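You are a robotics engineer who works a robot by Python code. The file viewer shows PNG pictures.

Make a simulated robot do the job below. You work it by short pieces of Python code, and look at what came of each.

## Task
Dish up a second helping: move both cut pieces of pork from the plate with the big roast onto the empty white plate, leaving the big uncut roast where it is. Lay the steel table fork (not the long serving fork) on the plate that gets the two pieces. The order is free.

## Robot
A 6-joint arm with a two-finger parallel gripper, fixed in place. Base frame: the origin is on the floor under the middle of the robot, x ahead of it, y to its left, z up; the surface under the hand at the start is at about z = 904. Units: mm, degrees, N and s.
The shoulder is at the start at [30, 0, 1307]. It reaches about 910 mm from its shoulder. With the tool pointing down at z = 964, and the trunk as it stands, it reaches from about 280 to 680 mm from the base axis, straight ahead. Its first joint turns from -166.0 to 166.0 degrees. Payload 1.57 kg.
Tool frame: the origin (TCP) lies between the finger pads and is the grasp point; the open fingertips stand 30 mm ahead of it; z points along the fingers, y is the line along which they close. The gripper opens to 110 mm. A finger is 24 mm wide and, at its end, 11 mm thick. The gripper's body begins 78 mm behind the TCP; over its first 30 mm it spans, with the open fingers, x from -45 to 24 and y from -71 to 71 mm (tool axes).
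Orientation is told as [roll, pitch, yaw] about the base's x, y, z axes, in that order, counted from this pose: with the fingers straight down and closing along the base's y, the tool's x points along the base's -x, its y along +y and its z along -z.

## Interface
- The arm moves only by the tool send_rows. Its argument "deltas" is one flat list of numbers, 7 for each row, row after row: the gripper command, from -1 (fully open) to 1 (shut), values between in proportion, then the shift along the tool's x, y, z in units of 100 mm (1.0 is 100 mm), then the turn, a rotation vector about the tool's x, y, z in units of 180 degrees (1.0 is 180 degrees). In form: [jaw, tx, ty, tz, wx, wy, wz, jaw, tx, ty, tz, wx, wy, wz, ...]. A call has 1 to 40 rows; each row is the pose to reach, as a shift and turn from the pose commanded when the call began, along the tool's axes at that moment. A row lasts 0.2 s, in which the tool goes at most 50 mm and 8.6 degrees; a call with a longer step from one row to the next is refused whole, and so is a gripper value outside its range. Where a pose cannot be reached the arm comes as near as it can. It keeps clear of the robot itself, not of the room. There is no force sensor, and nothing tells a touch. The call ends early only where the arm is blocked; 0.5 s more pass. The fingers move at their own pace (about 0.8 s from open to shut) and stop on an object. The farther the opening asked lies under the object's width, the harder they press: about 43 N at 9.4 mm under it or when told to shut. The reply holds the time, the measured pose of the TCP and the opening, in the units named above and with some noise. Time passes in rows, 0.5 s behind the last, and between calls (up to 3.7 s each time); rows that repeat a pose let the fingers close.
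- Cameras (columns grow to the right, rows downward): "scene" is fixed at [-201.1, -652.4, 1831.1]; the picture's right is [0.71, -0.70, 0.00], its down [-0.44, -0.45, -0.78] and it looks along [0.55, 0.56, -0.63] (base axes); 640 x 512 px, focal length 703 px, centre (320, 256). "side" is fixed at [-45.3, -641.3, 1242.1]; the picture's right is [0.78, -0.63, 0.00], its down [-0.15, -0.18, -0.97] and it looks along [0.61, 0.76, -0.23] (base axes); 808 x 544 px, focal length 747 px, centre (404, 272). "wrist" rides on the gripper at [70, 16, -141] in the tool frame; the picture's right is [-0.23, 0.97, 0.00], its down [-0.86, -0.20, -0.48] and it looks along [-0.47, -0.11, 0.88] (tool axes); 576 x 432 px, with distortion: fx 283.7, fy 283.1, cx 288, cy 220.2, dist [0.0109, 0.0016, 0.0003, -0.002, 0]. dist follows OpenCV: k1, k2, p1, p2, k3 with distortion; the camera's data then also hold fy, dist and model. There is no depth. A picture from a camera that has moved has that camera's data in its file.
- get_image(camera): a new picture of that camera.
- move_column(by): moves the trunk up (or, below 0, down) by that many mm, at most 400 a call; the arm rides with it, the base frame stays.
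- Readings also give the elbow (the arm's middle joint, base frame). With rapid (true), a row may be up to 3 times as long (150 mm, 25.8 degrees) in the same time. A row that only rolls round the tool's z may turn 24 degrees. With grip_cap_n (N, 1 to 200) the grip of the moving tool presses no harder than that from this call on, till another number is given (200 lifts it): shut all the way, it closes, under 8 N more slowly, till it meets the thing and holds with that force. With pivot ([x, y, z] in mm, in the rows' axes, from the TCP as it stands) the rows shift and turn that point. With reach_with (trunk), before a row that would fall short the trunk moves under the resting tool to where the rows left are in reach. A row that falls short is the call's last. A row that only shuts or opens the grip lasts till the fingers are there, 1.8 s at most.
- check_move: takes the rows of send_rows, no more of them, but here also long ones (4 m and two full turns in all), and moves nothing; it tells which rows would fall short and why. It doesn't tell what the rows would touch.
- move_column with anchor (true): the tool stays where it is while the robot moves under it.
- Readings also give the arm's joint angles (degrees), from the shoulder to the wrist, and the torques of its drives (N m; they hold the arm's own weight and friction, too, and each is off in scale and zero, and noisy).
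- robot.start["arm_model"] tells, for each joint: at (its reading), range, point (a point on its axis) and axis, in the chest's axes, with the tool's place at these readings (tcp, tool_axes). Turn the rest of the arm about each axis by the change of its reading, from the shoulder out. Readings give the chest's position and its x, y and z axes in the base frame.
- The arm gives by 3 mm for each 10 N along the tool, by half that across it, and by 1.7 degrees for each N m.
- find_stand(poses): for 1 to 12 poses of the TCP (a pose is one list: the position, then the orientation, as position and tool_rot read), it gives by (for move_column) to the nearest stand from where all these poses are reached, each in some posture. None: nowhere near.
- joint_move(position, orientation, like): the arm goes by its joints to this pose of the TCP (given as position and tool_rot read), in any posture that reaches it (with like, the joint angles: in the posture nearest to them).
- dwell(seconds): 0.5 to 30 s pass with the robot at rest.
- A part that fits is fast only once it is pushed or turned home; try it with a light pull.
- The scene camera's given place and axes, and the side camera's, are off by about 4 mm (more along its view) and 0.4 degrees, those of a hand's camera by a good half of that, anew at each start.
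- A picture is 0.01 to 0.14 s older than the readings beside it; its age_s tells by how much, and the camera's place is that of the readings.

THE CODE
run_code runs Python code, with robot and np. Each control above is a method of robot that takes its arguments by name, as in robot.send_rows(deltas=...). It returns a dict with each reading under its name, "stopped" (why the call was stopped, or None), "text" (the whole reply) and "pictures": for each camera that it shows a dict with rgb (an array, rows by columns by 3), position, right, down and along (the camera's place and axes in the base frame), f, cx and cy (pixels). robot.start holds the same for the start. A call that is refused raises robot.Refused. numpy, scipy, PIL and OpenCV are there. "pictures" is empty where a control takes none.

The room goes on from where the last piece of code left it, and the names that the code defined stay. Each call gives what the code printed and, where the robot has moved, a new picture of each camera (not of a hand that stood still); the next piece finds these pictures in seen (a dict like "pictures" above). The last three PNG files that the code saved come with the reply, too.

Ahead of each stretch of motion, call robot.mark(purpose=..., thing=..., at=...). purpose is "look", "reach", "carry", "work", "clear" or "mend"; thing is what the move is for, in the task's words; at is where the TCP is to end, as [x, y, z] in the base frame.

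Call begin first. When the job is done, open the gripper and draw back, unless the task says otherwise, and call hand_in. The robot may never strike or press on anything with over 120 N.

Request:
begin()

```text
The code runs in /workdir/runs/start0.
t: 0.0
position: [340.6, 243.3, 1197.3]
tool_rot: [0.0, 0.1, 0.0]
opening: 109.9
joint angles: [-38.1, 17.0, 0.0, 114.8, -15.0, 56.3, 23.1]
joint torques: [-0.88, -12.22, 0.64, -6.26, 0.07, 0.11, 0.01]
elbow: [136.0, 85.1, 1624.5]
trunk travel left (down, up): [-300.0, 290.0]
chest position: [0.6, -0.3, 1307.7]
chest axes: [[1.0, -0.0002, 0.0], [0.0002, 1.0, 0.0], [0.0, 0.0, 1.0]]
at 0 s; pictures: scene, wrist, side
```

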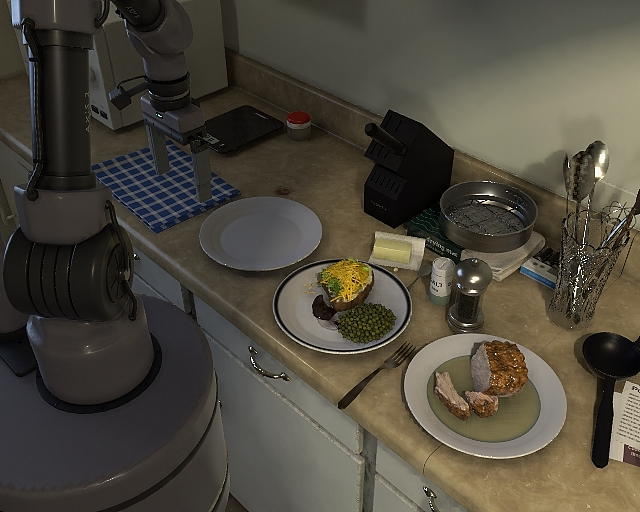

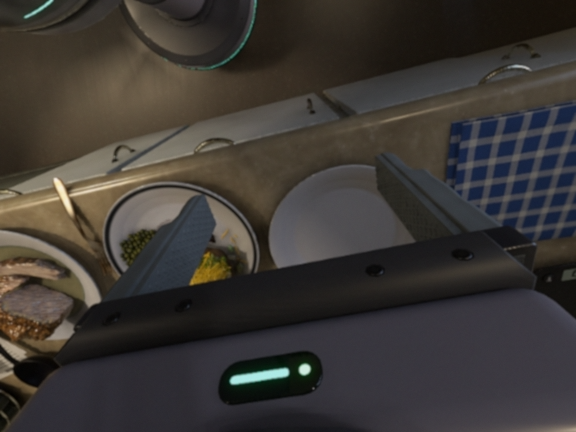

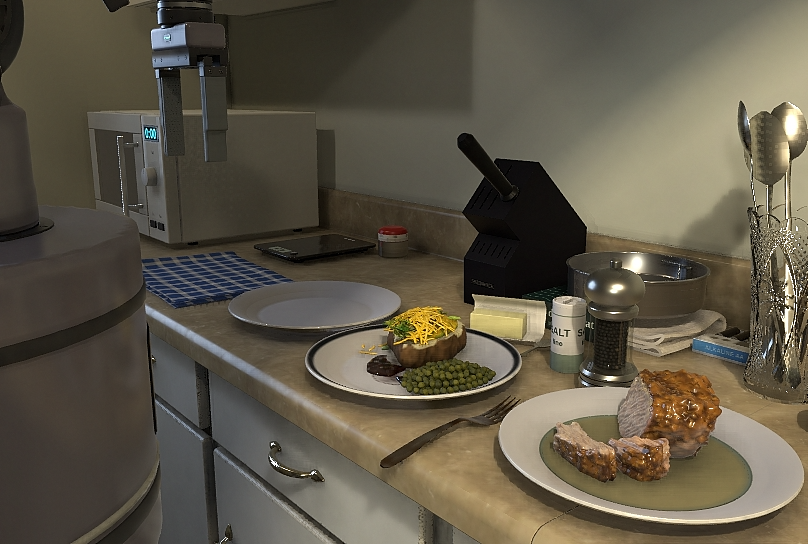

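```python
from PIL import Image
import cv2, json
S=robot.start
print({k:v for k,v in S.items() if k not in('pictures',)})
for k,p in S['pictures'].items():
    print(k,{a:b for a,b in p.items() if a!='rgb'})
def crop(p,box,sc,name):
    im=Image.fromarray(np.asarray(p['rgb']).astype(np.uint8)).crop(box)
    im=im.resize((im.width*sc,im.height*sc),Image.BICUBIC); im.save(name)
P=S['pictures']
crop(P['scene'],(320,310,600,480),4,'a.png')
crop(P['side'],(360,350,808,544),3,'b.png')
crop(P['wrist'],(0,130,280,410),4,'c.png')
```

```text
{'stopped': None, 'text': 't: 0.0\nposition: [340.6, 243.3, 1197.3]\ntool_rot: [0.0, 0.1, 0.0]\nopening: 109.9\njoint angles: [-38.1, 17.0, 0.0, 114.8, -15.0, 56.3, 23.1]\njoint torques: [-0.88, -12.22, 0.64, -6.26, 0.07, 0.11, 0.01]\nelbow: [136.0, 85.1, 1624.5]\ntrunk travel left (down, up): [-300.0, 290.0]\nchest position: [0.6, -0.3, 1307.7]\nchest axes: [[1.0, -0.0002, 0.0], [0.0002, 1.0, 0.0], [0.0, 0.0, 1.0]]', 't': 0.0, 'position': [340.6, 243.3, 1197.3], 'tool_rot': [0.0, 0.1, 0.0], 'opening': 109.9, 'joint angles': [-38.1, 17.0, 0.0, 114.8, -15.0, 56.3, 23.1], 'joint torques': [-0.88, -12.22, 0.64, -6.26, 0.07, 0.11, 0.01], 'elbow': [136.0, 85.1, 1624.5], 'trunk travel left (down, up)': [-300.0, 290.0], 'chest position': [0.6, -0.3, 1307.7], 'chest axes': [[1.0, -0.0002, 0.0], [0.0002, 1.0, 0.0], [0.0, 0.0, 1.0]], 'arm_model': {'at': [-38.06, 17.01, 0.0, 114.8, -14.96, 56.26, 23.1], 'range': [[-164.0, 164.0], [-84.0, 118.0], [0.0, 0.0], [2.0, 147.0], [-164.0, 164.0], [-164.0, 164.0], [-172.0, 172.0]], 'point': [[30.0, 0.0, -161.9], [30.0, 0.0, 0.0], [53.7, 18.6, 98.5], [136.5, 83.4, 317.5], [215.2, 145.0, 277.1], [341.6, 244.0, 133.5], [341.6, 244.0, 63.5]], 'axis': [[0.0, 0.0, -1.0], [-0.6164, 0.7874, 0.0], [0.0, 0.0, 0.0], [-0.6164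, 0.7874, 0.0], [0.5869, 0.4594, -0.6667], [-0.3395, 0.7966, -0.5001], [-0.0001, 0.0, -1.0]], 'slides': [False, False, False, False, False, False, False], 'tcp': [341.6, 244.0, -109.5], 'tool_axes': [[-1.0, 0.0002, 0.0001], [0.0002, 1.0, 0.0], [-0.0001, 0.0, -1.0]]}}
scene {'position': array([-201.1, -652.4, 1831.1]), 'right': array([ 0.7137, -0.7004,  0.    ]), 'down': array([-0.4387, -0.4471, -0.7795]), 'along': array([ 0.546 ,  0.5564, -0.6264]), 'f': 703.4, 'cx': 320.0, 'cy': 256.0, 'age_s': 0.096}
wrist {'position': array([ 271.7,  261.5, 1339.5]), 'right': array([ 0.2271,  0.9738, -0.    ]), 'down': array([ 0.8552, -0.1994,  0.4785]), 'along': array([ 0.4659, -0.1087, -0.8781]), 'f': 283.7, 'cx': 288.0, 'cy': 220.2, 'fy': 283.1, 'dist': array([ 0.0109,  0.0016,  0.0003, -0.002 ,  0.    ]), 'model': 'radial', 'age_s': 0.117}
side {'position': array([ -45.3, -641.3, 1242.1]), 'right': array([ 0.7766, -0.63  ,  0.    ]), 'down': array([-0.1453, -0.1791, -0.973 ]), 'along': array([ 0.613 ,  0.7556, -0.2307]), 'f': 747.3, 'cx': 404.0, 'cy': 272.0, 'age_s': 0.127}
at 0 s; pictures: a.png, b.png, c.png
```

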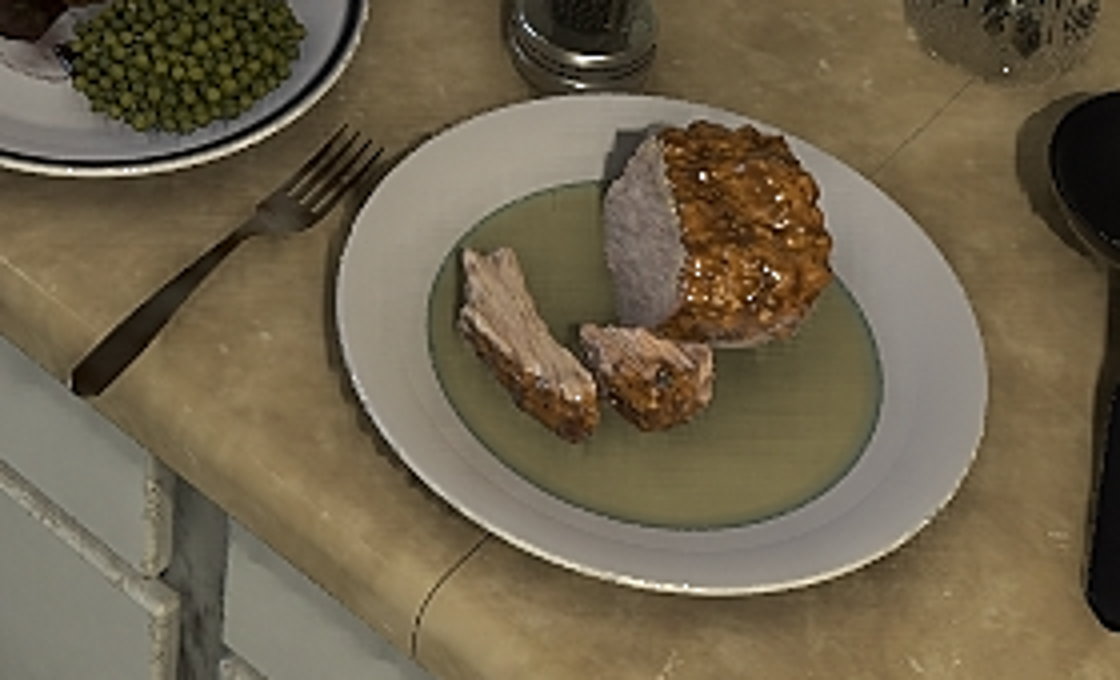

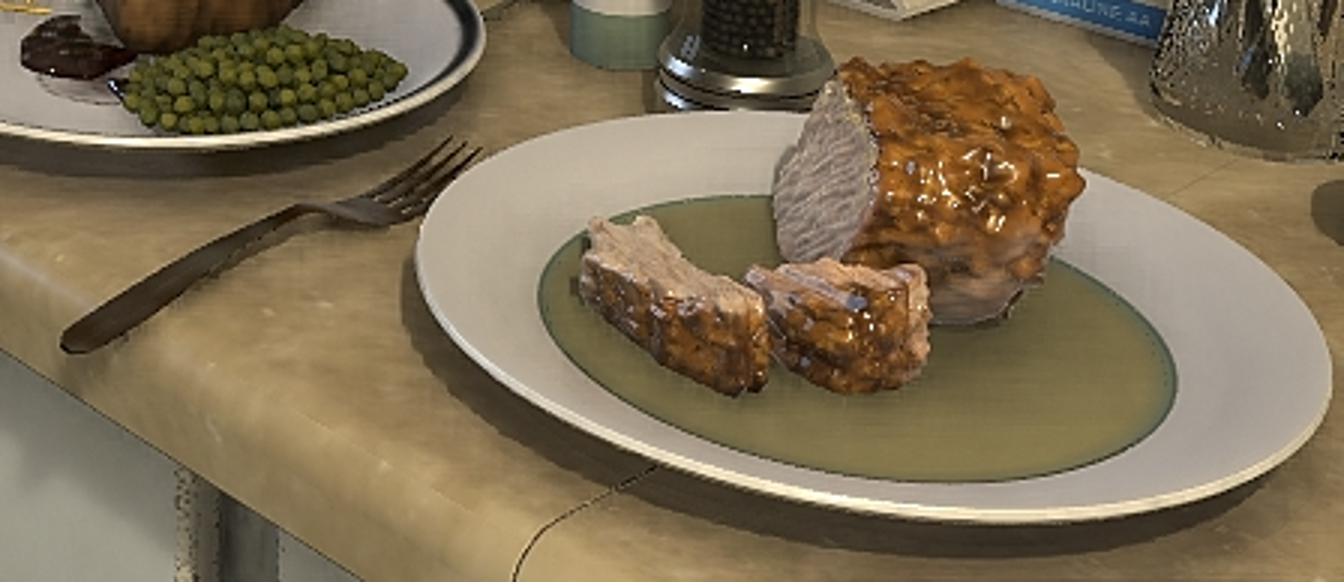

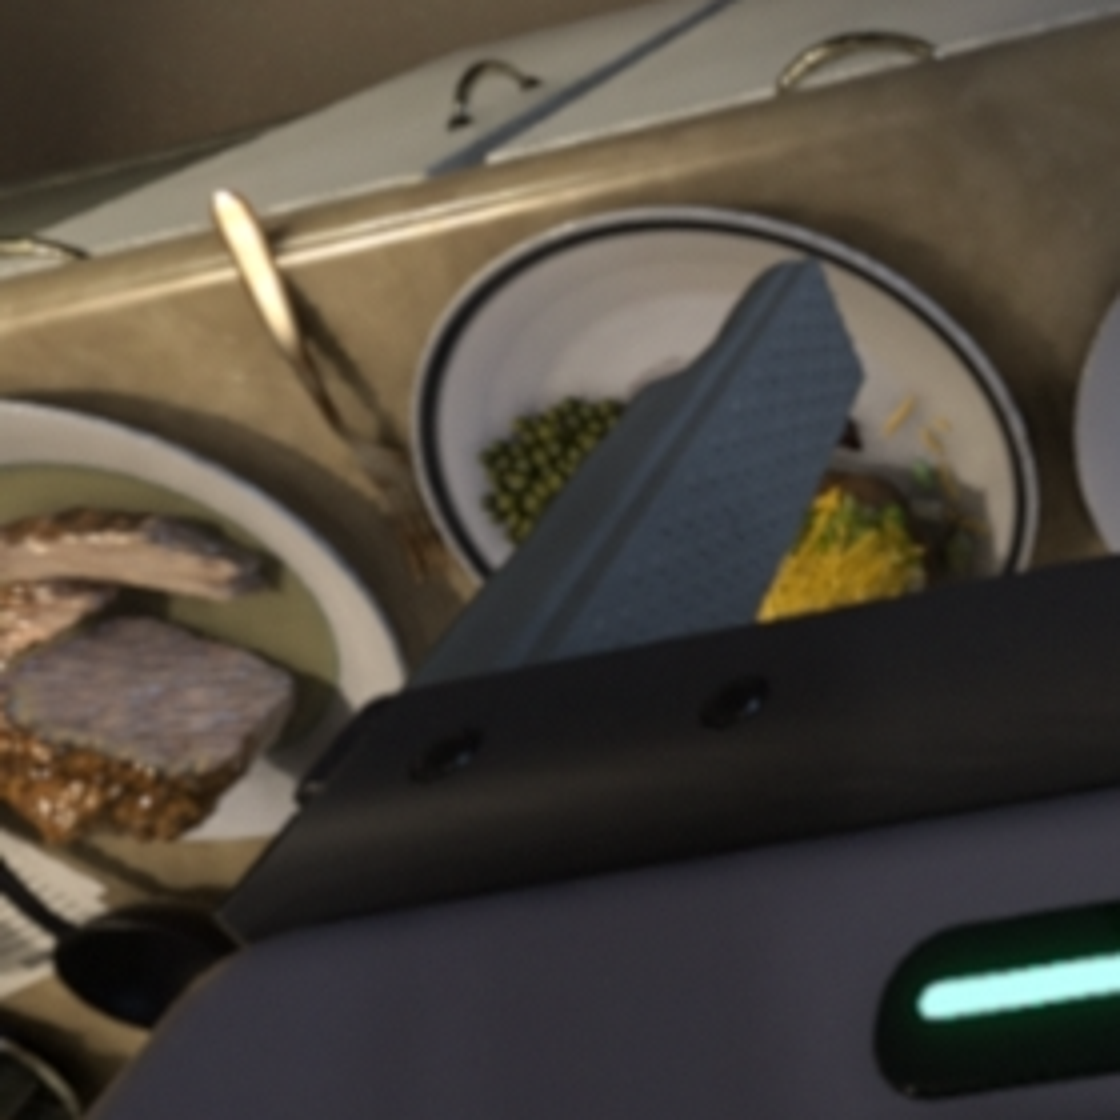

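```python
from scipy.spatial.transform import Rotation as Rot
from scipy.optimize import least_squares
def Kd(p):
    K=np.array([[p['f'],0,p['cx']],[0,p.get('fy',p['f']),p['cy']],[0,0,1.]])
    return K, np.array(p.get('dist',np.zeros(5)),float)
def Rc(p): return np.array([p['right'],p['down'],p['along']],float)
def ray(p,u,v):
    K,d=Kd(p); n=cv2.undistortPoints(np.array([[[u,v]]],float),K,d)[0,0]
    r=Rc(p).T@np.array([n[0],n[1],1]); return np.array(p['position'],float), r/np.linalg.norm(r)
def onz(p,u,v,z):
    o,r=ray(p,u,v); return o+r*(z-o[2])/r[2]
def proj(p,X):
    X=np.atleast_2d(np.array(X,float)); K,d=Kd(p)
    c=(X-np.array(p['position']))@Rc(p).T
    return cv2.projectPoints(c,np.zeros(3),np.zeros(3),K,d)[0][:,0]
def tri(*obs):
    A=np.zeros((3,3));b=np.zeros(3);rs=[]
    for p,u,v in obs:
        o,r=ray(p,u,v);M=np.eye(3)-np.outer(r,r);A+=M;b+=M@o;rs.append((o,M))
    X=np.linalg.solve(A,b)
    return X.round(1),[round(float(np.linalg.norm(M@(X-o))),1) for o,M in rs]
sc,sd,wr=P['scene'],P['side'],P['wrist']
A=lambda x,y:(sc,320+x/4-.5,310+y/4-.5)
B=lambda x,y:(sd,360+x/3-.5,350+y/3-.5)
C=lambda x,y:(wr,x/4-.5,130+y/4-.5)
print('fork end',tri(A(82,387),B(72,345),C(224,192)), tri(A(82,387),B(72,345)))
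print('fork neck',tri(A(248,228),B(300,208),C(345,435)),tri(A(248,228),B(300,208)))
print('tine l',tri(A(346,125),B(450,137)))
print('tine r',tri(A(384,148),B(482,148)))
print('p1 far left',tri(A(466,250),B(592,219)))
print('p1 far right',tri(A(512,250),B(648,217)))
print('p1 near top',tri(A(590,385),B(762,298)))
print('p1 near bottom',tri(A(577,440),B(737,395)))
print('p2 left',tri(A(583,327),B(748,270)))
print('p2 right',tri(A(710,347),B(922,268)))
print('p2 bottom',tri(A(650,430),B(850,392)))
print('roast top',tri(A(660,135),B(840,78)))
print('crack',tri(A(485,540),B(655,468)),tri(A(415,630),B(520,560)))
crop(sc,(185,180,425,370),5,'a.png')
crop(sd,(215,265,535,410),4,'b.png')
crop(wr,(250,130,490,300),4,'c.png')
```

```text
fork end (array([ 344.5, -135.9,  906.2]), [5.8, 3.4, 2.5]) (array([ 344.7, -137.2,  907.8]), [4.6, 4.6])
fork neck (array([ 447.1, -134.3,  923.7]), [6.1, 6.9, 0.9]) (array([ 446.7, -134.3,  923.5]), [6.5, 6.5])
tine l (array([ 525.8, -125.7,  924.7]), [3.9, 3.9])
tine r (array([ 521.4, -147.9,  929.3]), [6.1, 6.1])
p1 far left (array([ 501. , -211.8,  930.5]), [4.1, 4.1])
p1 far right (array([ 512.5, -226.1,  933. ]), [4.7, 4.7])
p1 near top (array([ 468.7, -298.6,  946.1]), [3.1, 3.1])
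p1 near bottom (array([ 461.8, -299.4,  918.5]), [4.9, 4.9])
p2 left (array([ 497.5, -274.5,  937. ]), [3.8, 3.8])
p2 right (array([ 515.8, -321.1,  949.4]), [4.0, 4.0])
p2 bottom (array([ 488.8, -317.3,  917.5]), [3.7, 3.7])
roast top (array([ 579.5, -248.6,  971. ]), [3.7, 3.7])
crack (array([ 399.6, -309.9,  922.9]), [2.1, 2.1]) (array([ 349.2, -312.1,  917.3]), [1.5, 1.5])
at 0 s; pictures: a.png, b.png, c.png
```

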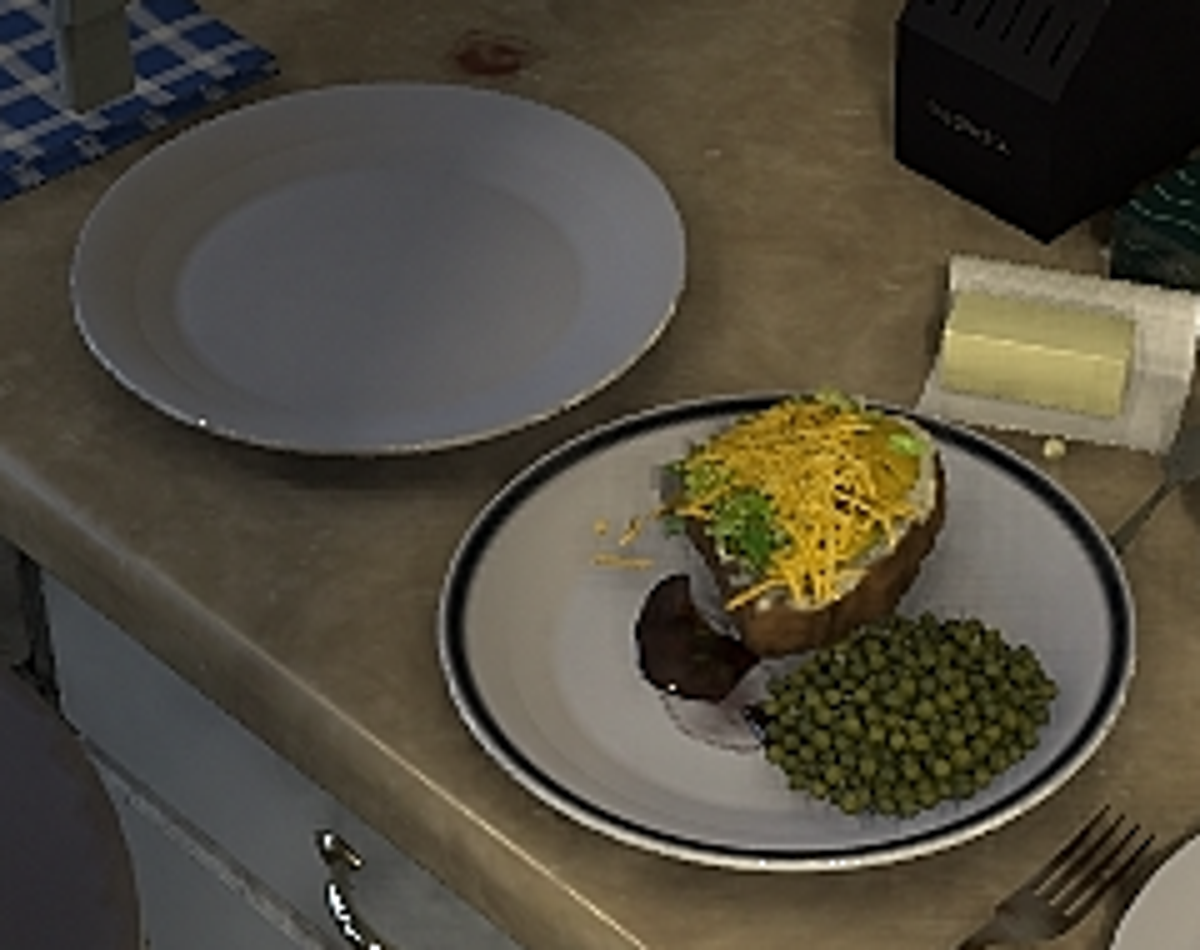

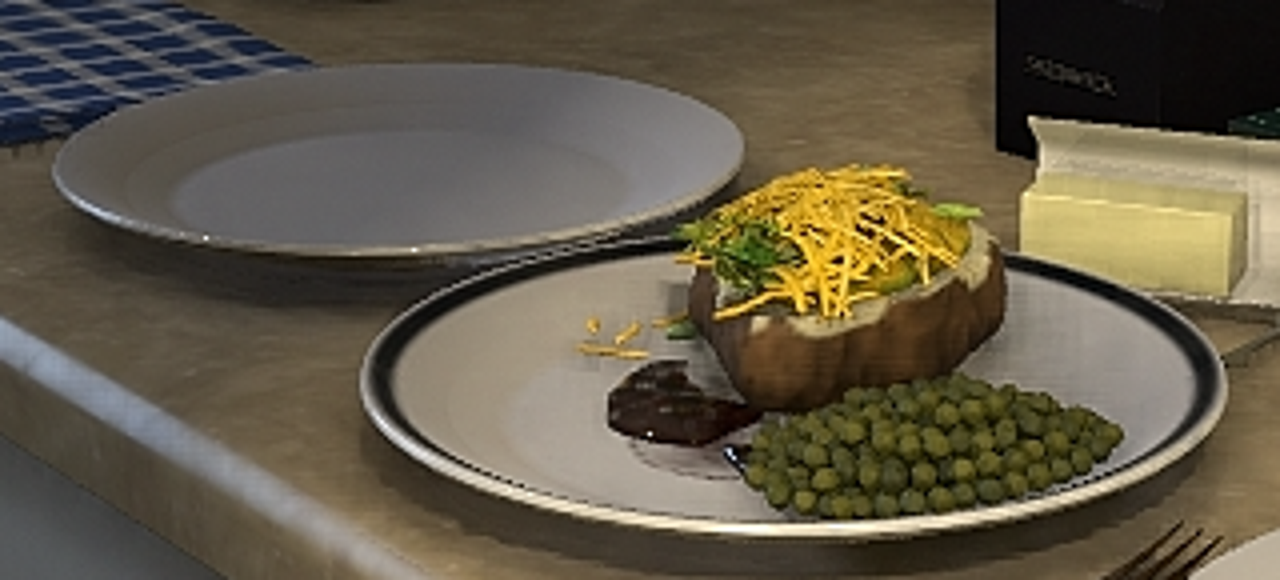

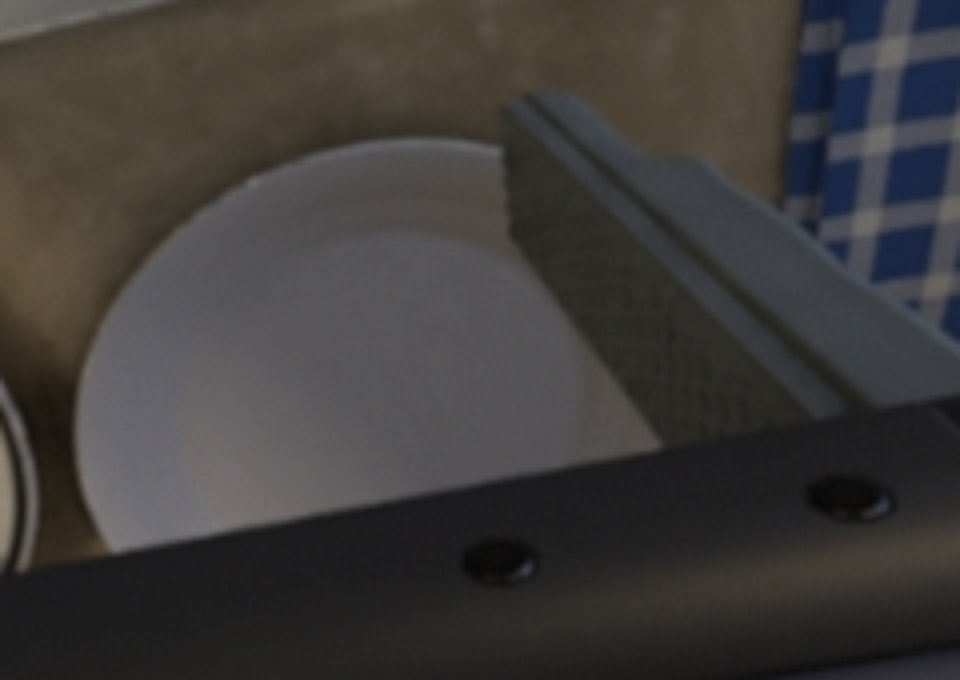

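```python
A2=lambda x,y:(sc,185+x/5-.5,180+y/5-.5)
B2=lambda x,y:(sd,215+x/4-.5,265+y/4-.5)
C2=lambda x,y:(wr,250+x/4-.5,130+y/4-.5)
def fitc(obs,z):
    pts=np.array([onz(p,u,v,z)[:2] for p,u,v in obs])
    f=lambda q:np.linalg.norm(pts-q[:2],axis=1)-q[2]
    r=least_squares(f,[*pts.mean(0),100]);return r.x.round(1),np.abs(r.fun).max().round(1)
e_sc=[A2(*q) for q in [(71,285),(100,212),(200,130),(300,94),(400,83),(500,94),(600,135),(670,205),(686,255),(660,325),(580,400),(480,440),(360,456),(260,445),(160,405),(95,345)]]
e_sd=[B2(*q) for q in [(52,172),(100,122),(200,89),(320,69),(450,64),(600,77),(700,106),(745,148),(700,200),(560,245),(400,259),(250,251),(130,227),(70,198)]]
e_wr=[C2(*q) for q in [(75,430),(90,345),(150,260),(250,182),(340,146),(420,137),(495,146),(85,500),(108,548)]]
for z in (915,920,925,930,935):
    print(z,fitc(e_sc,z),fitc(e_sd,z),fitc(e_wr,z))
f_sc=[A2(*q) for q in [(176,298),(210,225),(300,178),(390,166),(480,180),(560,225),(582,280),(555,345),(210,370)]]
f_sd=[B2(*q) for q in [(175,205),(210,168),(300,142),(430,129),(560,143),(625,180)]]
f_wr=[C2(*q) for q in [(400,231),(300,255),(480,250),(570,330),(584,400),(215,340),(185,440)]]
for z in (904,908,912,916):
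    print('floor',z,fitc(f_sc,z),fitc(f_sd,z),fitc(f_wr,z))
r_sc=[A(*q) for q in [(336,290),(360,208),(440,135),(540,99),(620,93),(720,105),(850,165),(940,250),(988,370),(960,475),(860,565),(700,596),(560,570),(440,495),(365,400)]]
r_sd=[B(*q) for q in [(414,255),(450,185),(560,133),(720,111),(1100,172),(1250,255),(1333,370),(1290,455),(1150,510),(1000,524),(800,505),(600,445),(470,360)]]
r_wr=[C(*q) for q in [(0,400),(100,415),(200,455),(300,525),(370,600),(405,680),(270,838),(200,840)]]
for z in (915,920,925,930,935):
    print('roast',z,fitc(r_sc,z),fitc(r_sd,z),fitc(r_wr,z))
g_sc=[A(*q) for q in [(428,320),(450,250),(520,198),(590,180),(840,285),(884,380),(850,470),(780,515),(690,528),(580,505),(490,445),(445,385)]]
g_sd=[B(*q) for q in [(538,295),(560,250),(650,205),(750,194),(1070,268),(1150,325),(1178,385),(1130,448),(950,482),(780,462),(640,415),(560,350)]]
for z in (908,912,916,920):
    print('gravy',z,fitc(g_sc,z),fitc(g_sd,z))
```

```text
915 (array([566.3, 314. , 132.9]), np.float64(2.3)) (array([579.7, 356.3, 141.3]), np.float64(5.1)) (array([560. , 301.3, 139. ]), np.float64(1.3))
920 (array([562.1, 308.8, 132.2]), np.float64(2.2)) (array([570.1, 341. , 139.1]), np.float64(5.1)) (array([556.6, 300.8, 137.4]), np.float64(1.3))
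925 (array([558. , 303.5, 131.5]), np.float64(2.2)) (array([560.6, 325.8, 137. ]), np.float64(5.0)) (array([553.2, 300.4, 135.7]), np.float64(1.3))
930 (array([553.8, 298.2, 130.7]), np.float64(2.2)) (array([551. , 310.5, 134.8]), np.float64(4.9)) (array([549.8, 299.9, 134.1]), np.float64(1.2))
935 (array([549.6, 292.9, 130. ]), np.float64(2.2)) (array([541.5, 295.3, 132.6]), np.float64(4.8)) (array([546.4, 299.4, 132.5]), np.float64(1.2))
floor 904 (array([561.7, 311.2,  89.1]), np.float64(1.4)) (array([569.4, 341. ,  89.4]), np.float64(1.8)) (array([553.5, 301.5,  88.6]), np.float64(2.5))
floor 908 (array([558.4, 307. ,  88.7]), np.float64(1.4)) (array([562.2, 329.4,  88.4]), np.float64(1.8)) (array([550.9, 301.1,  87.8]), np.float64(2.5))
floor 912 (array([555.1, 302.9,  88.3]), np.float64(1.4)) (array([554.9, 317.8,  87.3]), np.float64(1.7)) (array([548.3, 300.8,  87. ]), np.float64(2.4))
floor 916 (array([551.8, 298.7,  87.9]), np.float64(1.4)) (array([547.6, 306.2,  86.2]), np.float64(1.7)) (array([545.8, 300.4,  86.2]), np.float64(2.4))
roast 915 (array([ 542.5, -287.9,  134.9]), np.float64(2.8)) (array([ 552.6, -269.8,  140.7]), np.float64(3.6)) (array([ 532.7, -323.4,  140.8]), np.float64(1.7))
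roast 920 (array([ 538.4, -289.9,  134.2]), np.float64(2.8)) (array([ 543.5, -275.5,  138.6]), np.float64(3.5)) (array([ 529.6, -316.5,  139.1]), np.float64(1.6))
roast 925 (array([ 534.3, -291.9,  133.5]), np.float64(2.8)) (array([ 534.3, -281.2,  136.4]), np.float64(3.5)) (array([ 526.6, -309.6,  137.5]), np.float64(1.6))
roast 930 (array([ 530.3, -293.9,  132.7]), np.float64(2.8)) (array([ 525.2, -286.8,  134.3]), np.float64(3.4)) (array([ 523.5, -302.7,  135.8]), np.float64(1.6))
roast 935 (array([ 526.2, -295.9,  132. ]), np.float64(2.7)) (array([ 516. , -292.5,  132.1]), np.float64(3.4)) (array([ 520.4, -295.8,  134.2]), np.float64(1.6))
gravy 908 (array([ 537.1, -290.8,   93.4]), np.float64(1.8)) (array([ 539.1, -277.8,   95.6]), np.float64(1.4))
gravy 912 (array([ 533.9, -292.3,   93. ]), np.float64(1.8)) (array([ 532.1, -282.2,   94.5]), np.float64(1.4))
gravy 916 (array([ 530.7, -293.9,   92.6]), np.float64(1.7)) (array([ 525.1, -286.5,   93.3]), np.float64(1.4))
gravy 920 (array([ 527.5, -295.5,   92.2]), np.float64(1.7)) (array([ 518.1, -290.9,   92.2]), np.float64(1.4))
at 0 s; pictures: none, as the robot has not moved
```

```python
R0=np.diag([-1.,1,-1])
def RR(rpy): return Rot.from_euler('xyz',rpy,degrees=True).as_matrix()@R0
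def rpy_of(R): return Rot.from_matrix(R@R0.T).as_euler('xyz',degrees=True)
cmd={'p':np.array(S['position'],float),'R':RR([0,0,0]),'o':110.}
jaw=lambda o: float(np.clip(1-o/55.,-1,1))
from scipy.spatial.transform import Slerp
def plan(wps,v=42.,w=7.5,blend=35.,ramp=2.0,hold=0):
    """wps: (pos,rpy,opening[,speed mm/row]); rounded corners, eased ends"""
    Ps=[cmd['p']]+[np.array(q[0],float) for q in wps]
    Rs=[cmd['R']]+[RR(q[1]) for q in wps]
    Os=[cmd['o']]+[q[2] for q in wps]
    T=[0.]
    for i,q in enumerate(wps):
        vv=q[3] if len(q)>3 else v
        a=np.degrees(np.linalg.norm(Rot.from_matrix(Rs[i].T@Rs[i+1]).as_rotvec()))
        T.append(T[-1]+max(np.linalg.norm(Ps[i+1]-Ps[i])/vv,a/w,0.3))
    T=np.array(T); dt=0.02
    tt=np.arange(-ramp,T[-1]+ramp+dt,dt); tc=np.clip(tt,0,T[-1])
    rv=np.array([Rot.from_matrix(Rs[0].T@R).as_rotvec() for R in Rs])
    X=np.c_[np.array(Ps),rv,Os]
    Y=np.array([np.interp(tc,T,X[:,k]) for k in range(7)]).T
    from scipy.ndimage import uniform_filter1d
    Y=uniform_filter1d(Y,max(1,int(ramp/dt)),axis=0,mode='nearest')
    n=int(np.ceil(T[-1]+ramp)); ts=np.linspace(-ramp/2,T[-1]+ramp/2,n+1)[1:]
    Z=np.array([np.interp(ts,tt,Y[:,k]) for k in range(7)]).T; Z[-1]=X[-1]
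    Z=np.vstack([Z]+[Z[-1]]*hold)
    rows=[[jaw(z[6]),*(cmd['R'].T@(z[:3]-cmd['p'])/100),*(z[3:6]/np.pi)] for z in Z]
    return np.array(rows),Z,(Ps[-1],Rs[-1],Os[-1])
log=[]
def show(r):
    print({k:r.get(k) for k in('t','position','tool_rot','opening','joint angles','joint torques','stopped')})
def go(wps,check=False,cap=None,**k):
    rows,Z,end=plan(wps,**k)
    if check:
        print(len(rows),robot.check_move(deltas=[float(x) for x in rows.ravel()])['text']);return Z
    kw={} if cap is None else {'grip_cap_n':cap}
    r=robot.send_rows(deltas=[float(x) for x in rows.ravel()],**kw)
    cmd['p'],cmd['R'],cmd['o']=end
    show(r); print('rows',len(rows),'err',(np.array(r['position'])-cmd['p']).round(1)); log.append(r)
    if r['stopped']: print(r['text'])
    return r
print('mill',tri((sc,470,260),(sd,616,262)))
W=[((484,-257,1040),(0,0,63),62)]
Z=go(W,check=True)
print(robot.find_stand(poses=[[484,-257,944,0,0,63],[503,-302,944,0,0,0],[420,-135,936,0,0,0],[549,299,944,0,0,0],[580,299,944,0,0,63],[549,299,1050,0,0,63]])['text'])
```

```text
mill (array([ 648.7, -159.1, 1061. ]), [0.7, 0.7])
15 every row is in reach
by: -100.0
at 0 s; pictures: scene, wrist, side
```

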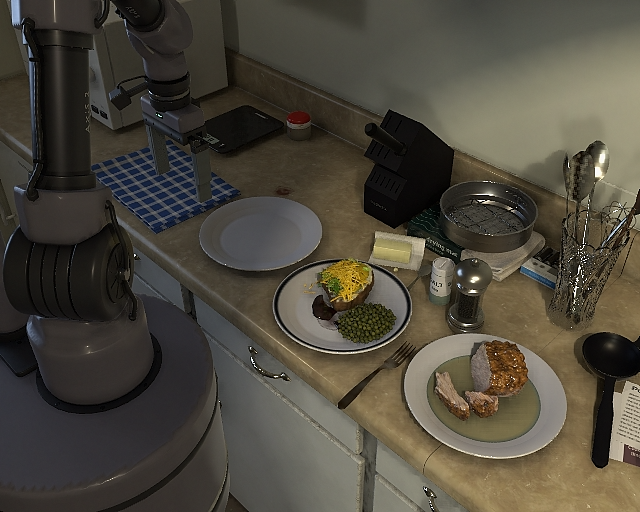

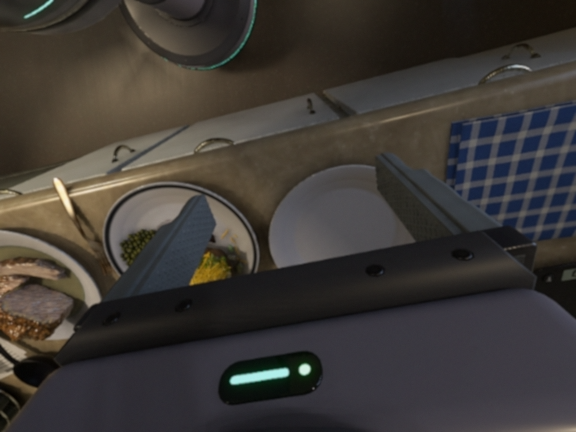

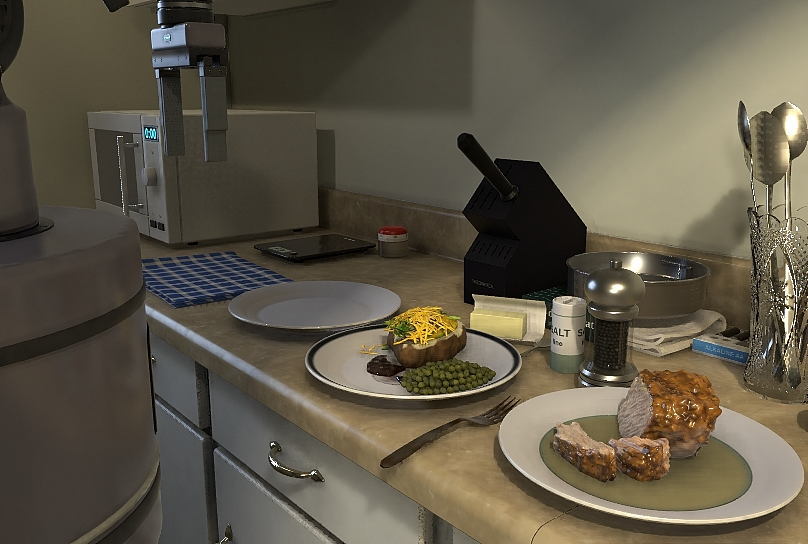

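```python
for q in [[484,-257,944,0,0,63],[503,-302,944,0,0,0],[503,-302,944,0,0,63],[420,-135,936,0,0,0],[549,299,944,0,0,0],[549,299,944,0,0,63],[560,330,944,0,0,0],[580,299,944,0,0,63],[590,299,944,0,0,90],[549,299,1050,0,0,63],[520,260,944,0,0,63]]:
    print(q,robot.find_stand(poses=[q])['text'])
def chk(ps):
    rows=[]
    for q in ps:
        rows+= [0,*(cmd['R'].T@(np.array(q[:3])-cmd['p'])/100),*(Rot.from_matrix(cmd['R'].T@RR(q[3:])).as_rotvec()/np.pi)]
    print(robot.check_move(deltas=[float(x) for x in rows])['text'])
chk([[484,-257,1040,0,0,63],[484,-257,944,0,0,63],[484,-257,1040,0,0,63],[549,299,1040,0,0,63],[549,299,944,0,0,63],[580,299,944,0,0,63]])
```

```text
[484, -257, 944, 0, 0, 63] by: 0.0
[503, -302, 944, 0, 0, 0] by: -100.0
[503, -302, 944, 0, 0, 63] by: -100.0
[420, -135, 936, 0, 0, 0] by: 0.0
[549, 299, 944, 0, 0, 0] by: -100.0
[549, 299, 944, 0, 0, 63] by: -100.0
[560, 330, 944, 0, 0, 0] by: -100.0
[580, 299, 944, 0, 0, 63] by: -100.0
[590, 299, 944, 0, 0, 90] by: None
[549, 299, 1050, 0, 0, 63] by: 0.0
[520, 260, 944, 0, 0, 63] by: -100.0
every row is in reach
at 0 s; pictures: scene, wrist, side
```

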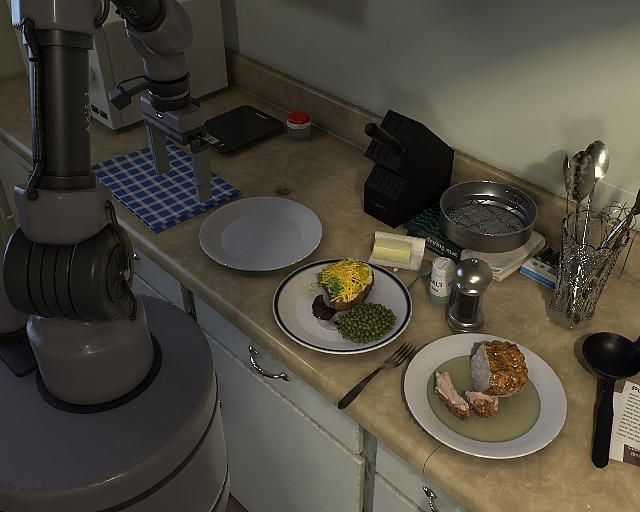

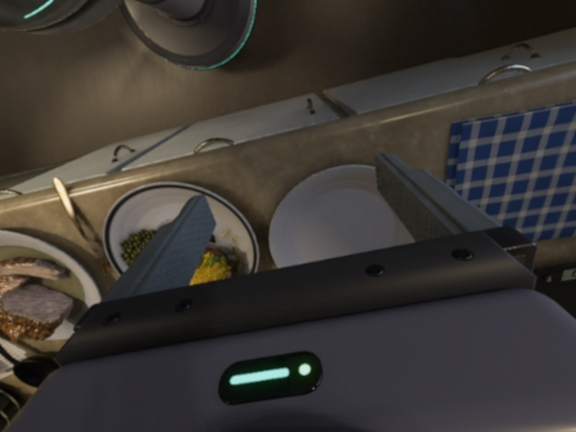

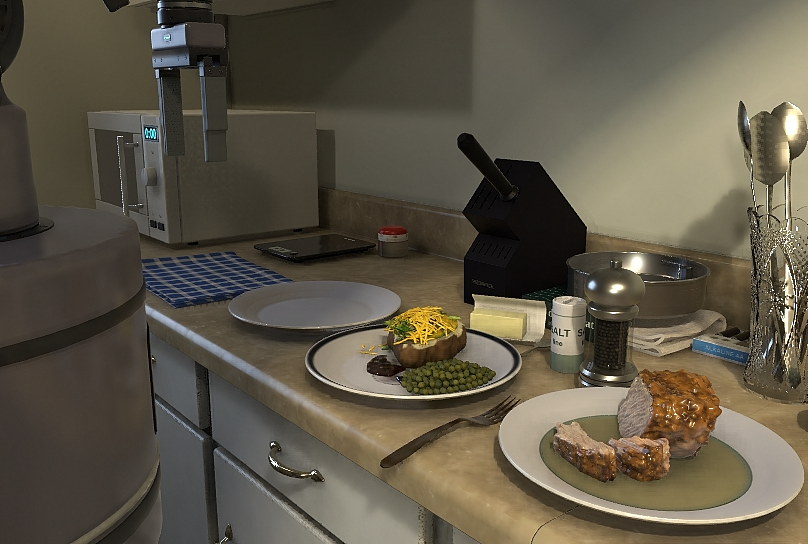

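```python
robot.mark(purpose='reach',thing='long cut piece of pork',at=[484,-257,944])
r=go([((484,-257,1030),(0,0,63),62)])
```

```text
{'t': 4.0, 'position': [484.6, -255.9, 1029.2], 'tool_rot': [0.0, 0.0, 63.0], 'opening': 61.8, 'joint angles': [29.4, 51.3, 0.0, 88.8, -12.0, 46.3, -104.5], 'joint torques': [-0.7, -19.65, 0.59, -5.8, 0.02, 0.05, 0.02], 'stopped': None}
rows 16 err [ 0.6  1.1 -0.8]
at 4 s; pictures: scene, wrist, side
```

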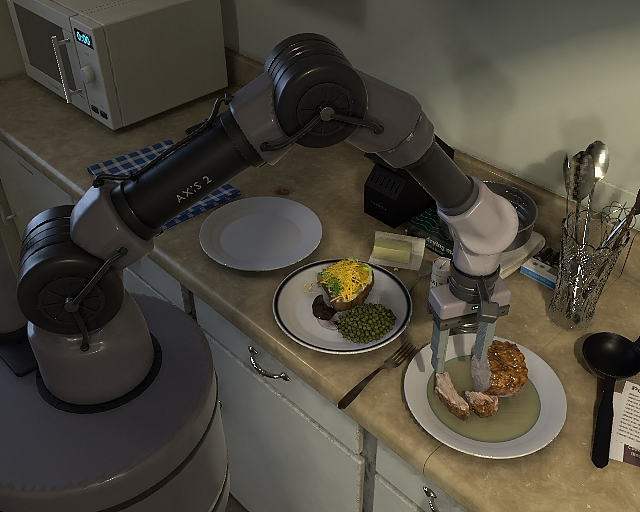

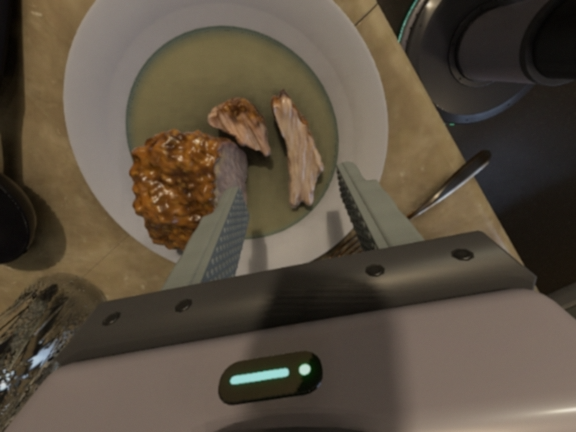

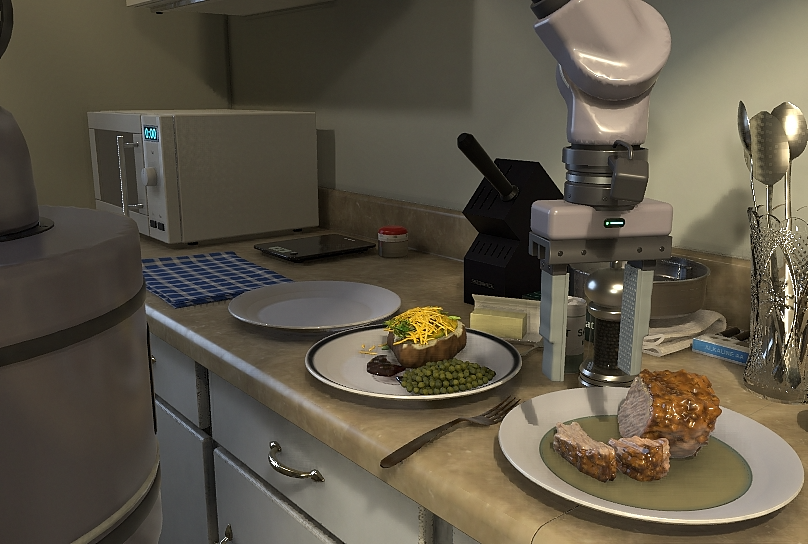

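```python
V1=dict(seen); w1=V1['wrist']
print({a:b for a,b in w1.items() if a!='rgb'})
from PIL import ImageDraw
def ortho(p,z,xr,yr,s,name=None,grid=20,polys=()):
    # picture: up = +x, left = +y
    xs=np.arange(xr[1],xr[0],-1/s); ys=np.arange(yr[1],yr[0],-1/s)
    X,Y=np.meshgrid(xs,ys,indexing='ij')
    uv=proj(p,np.c_[X.ravel(),Y.ravel(),np.full(X.size,z)]).reshape(*X.shape,2).astype(np.float32)
    im=Image.fromarray(cv2.remap(np.asarray(p['rgb']).astype(np.uint8),uv[...,0],uv[...,1],cv2.INTER_CUBIC))
    d=ImageDraw.Draw(im,'RGBA')
    for x in range(int(np.ceil(xr[0]/grid))*grid,int(xr[1]),grid):
        d.line([(0,(xr[1]-x)*s),(im.width,(xr[1]-x)*s)],fill=(0,255,255,60)); d.text((2,(xr[1]-x)*s),str(x),fill=(255,255,0,255))
    for y in range(int(np.ceil(yr[0]/grid))*grid,int(yr[1]),grid):
        d.line([((yr[1]-y)*s,0),((yr[1]-y)*s,im.height)],fill=(0,255,255,60)); d.text(((yr[1]-y)*s+2,2),str(y),fill=(255,255,0,255))
    for pl in polys:
        q=[((yr[1]-y)*s,(xr[1]-x)*s) for x,y in pl]; d.line(q+[q[0]],fill=(0,255,0,255),width=2)
    if name: im.save(name)
    return im
ortho(w1,935,(420,600),(-360,-180),6,'a.png')
crop(w1,(190,70,350,230),7,'b.png')
crop(V1['side'],(535,400,695,500),8,'c.png')
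```

```text
{'position': array([ 437.1, -311.3, 1171.9]), 'right': array([-7.640e-01,  6.453e-01, -2.000e-04]), 'down': array([0.5668, 0.6713, 0.4776]), 'along': array([ 0.3082,  0.3647, -0.8786]), 'f': 283.7, 'cx': 288.0, 'cy': 220.2, 'fy': 283.1, 'dist': array([ 0.0109,  0.0016,  0.0003, -0.002 ,  0.    ]), 'model': 'radial', 'age_s': 0.108}
at 4 s; pictures: a.png, b.png, c.png
```

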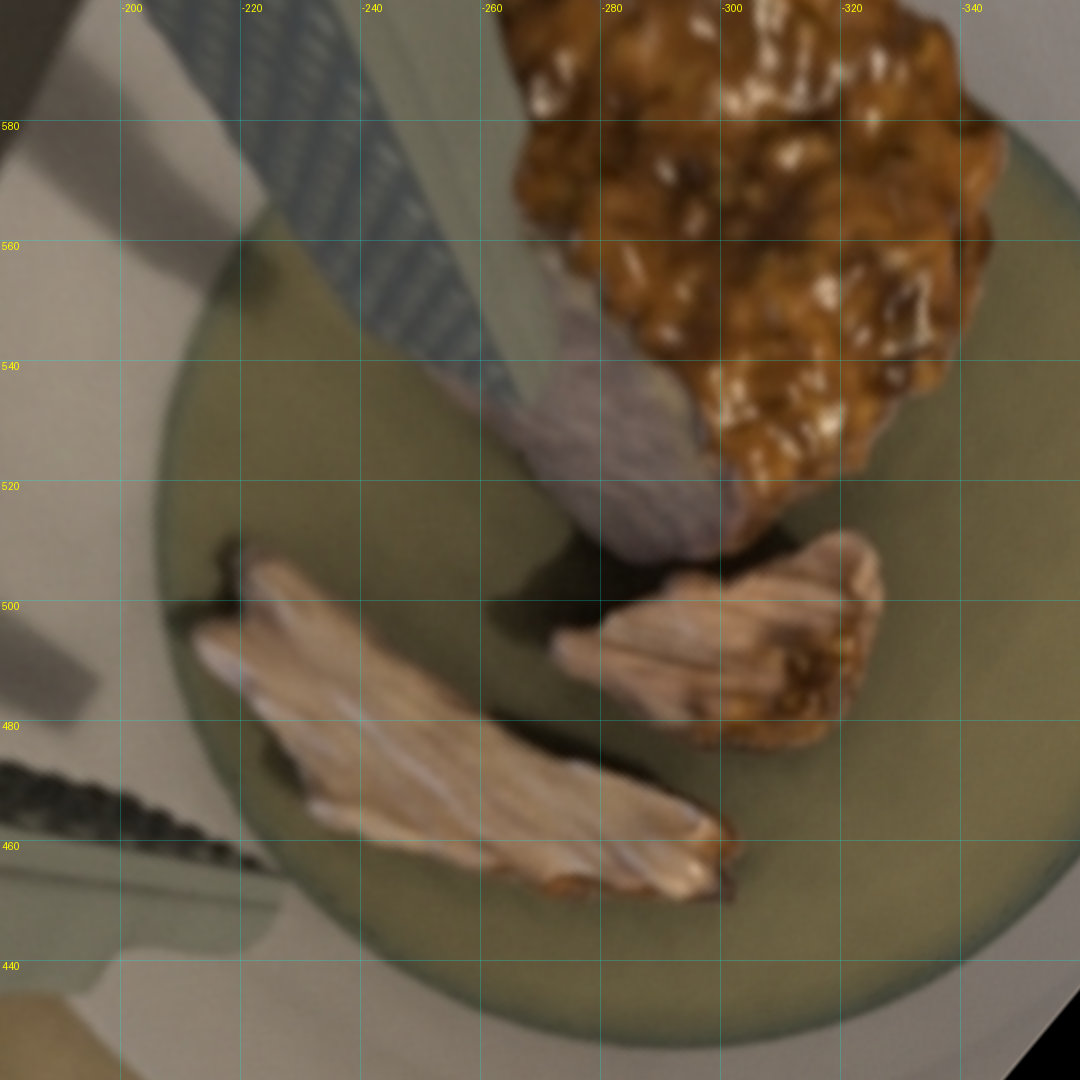

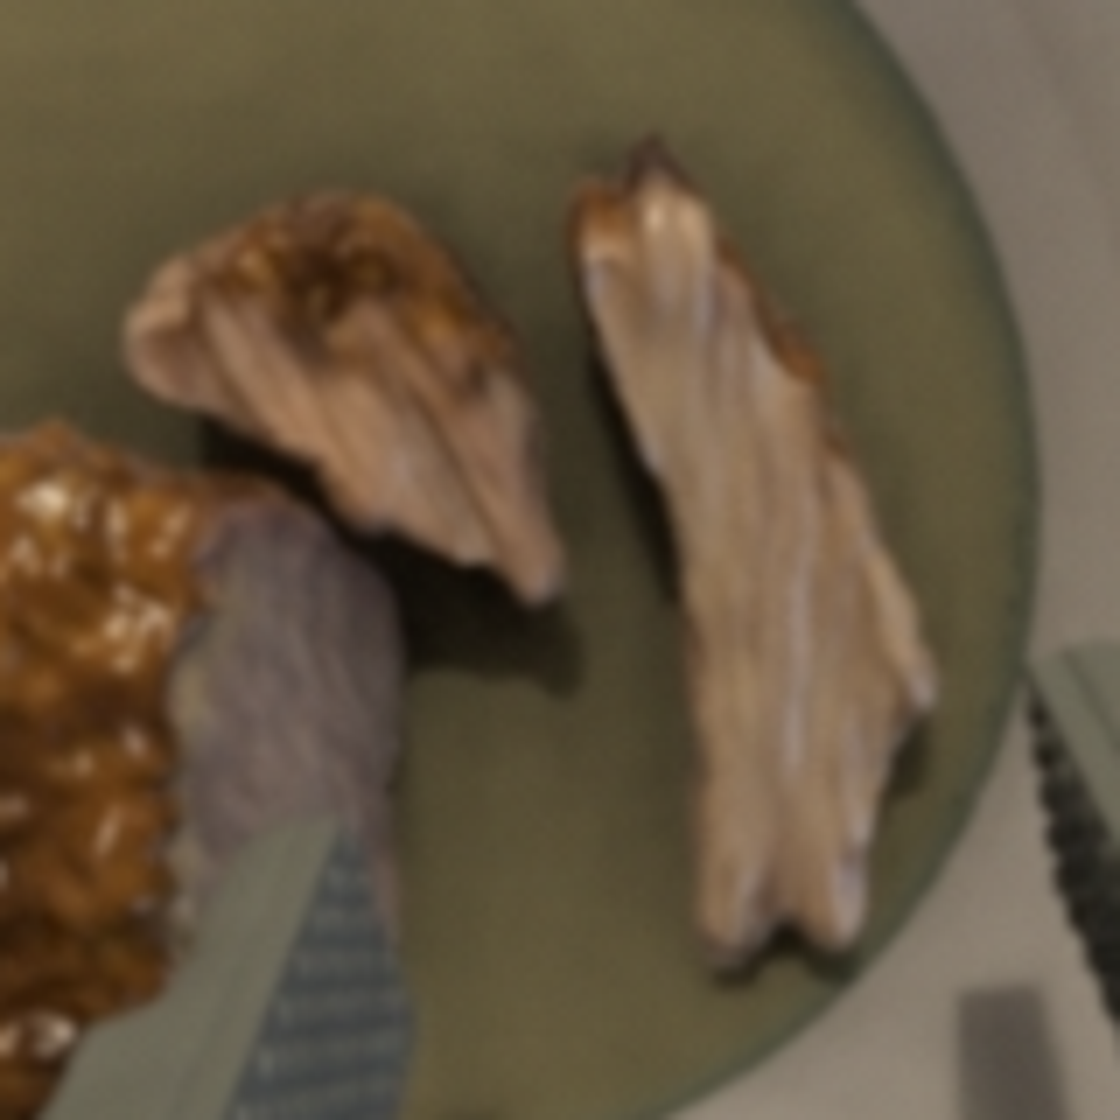

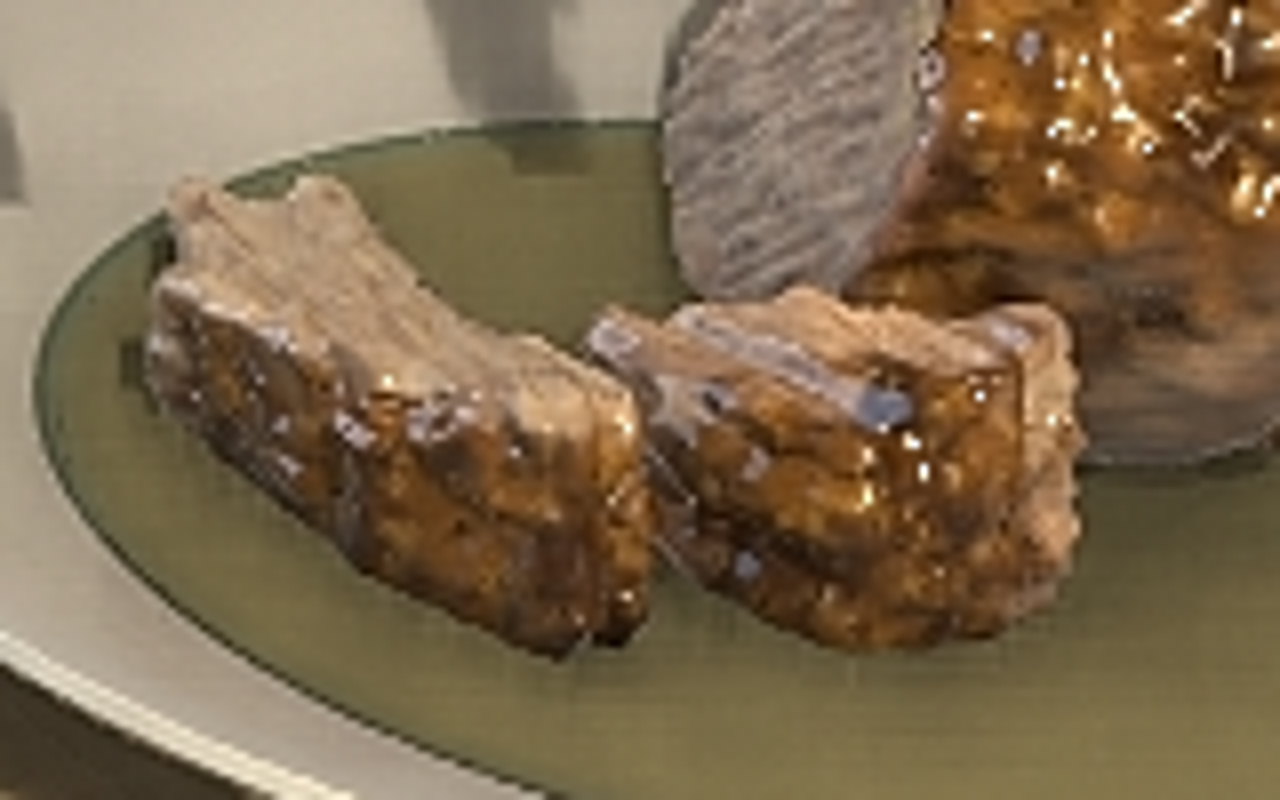

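```python
def tips(pos,rpy,o):
    R=RR(rpy); out=[]
    for s in(-1,1):
        for x in(12,-12):
            for t in (0,11):
                out.append(np.array(pos)+R@np.array([x,s*(o/2+t),30]))
    return np.array(out)
def over(p,box,s,pts,name):
    im=Image.fromarray(np.asarray(p['rgb']).astype(np.uint8)).crop(box); im=im.resize((im.width*s,im.height*s),Image.BICUBIC)
    d=ImageDraw.Draw(im)
    for u,v in proj(p,pts):
        x,y=(u+.5-box[0])*s,(v+.5-box[1])*s; d.ellipse([x-2,y-2,x+2,y+2],fill=(255,0,0))
    im.save(name)
T=tips(r['position'],r['tool_rot'],r['opening'])
over(w1,(210,145,390,235),7,T,'a.png')
over(V1['side'],(530,330,660,400),9,T,'b.png')
over(V1['scene'],(420,330,510,390),12,T,'c.png')
```

```text
at 4 s; pictures: a.png, b.png, c.png
```

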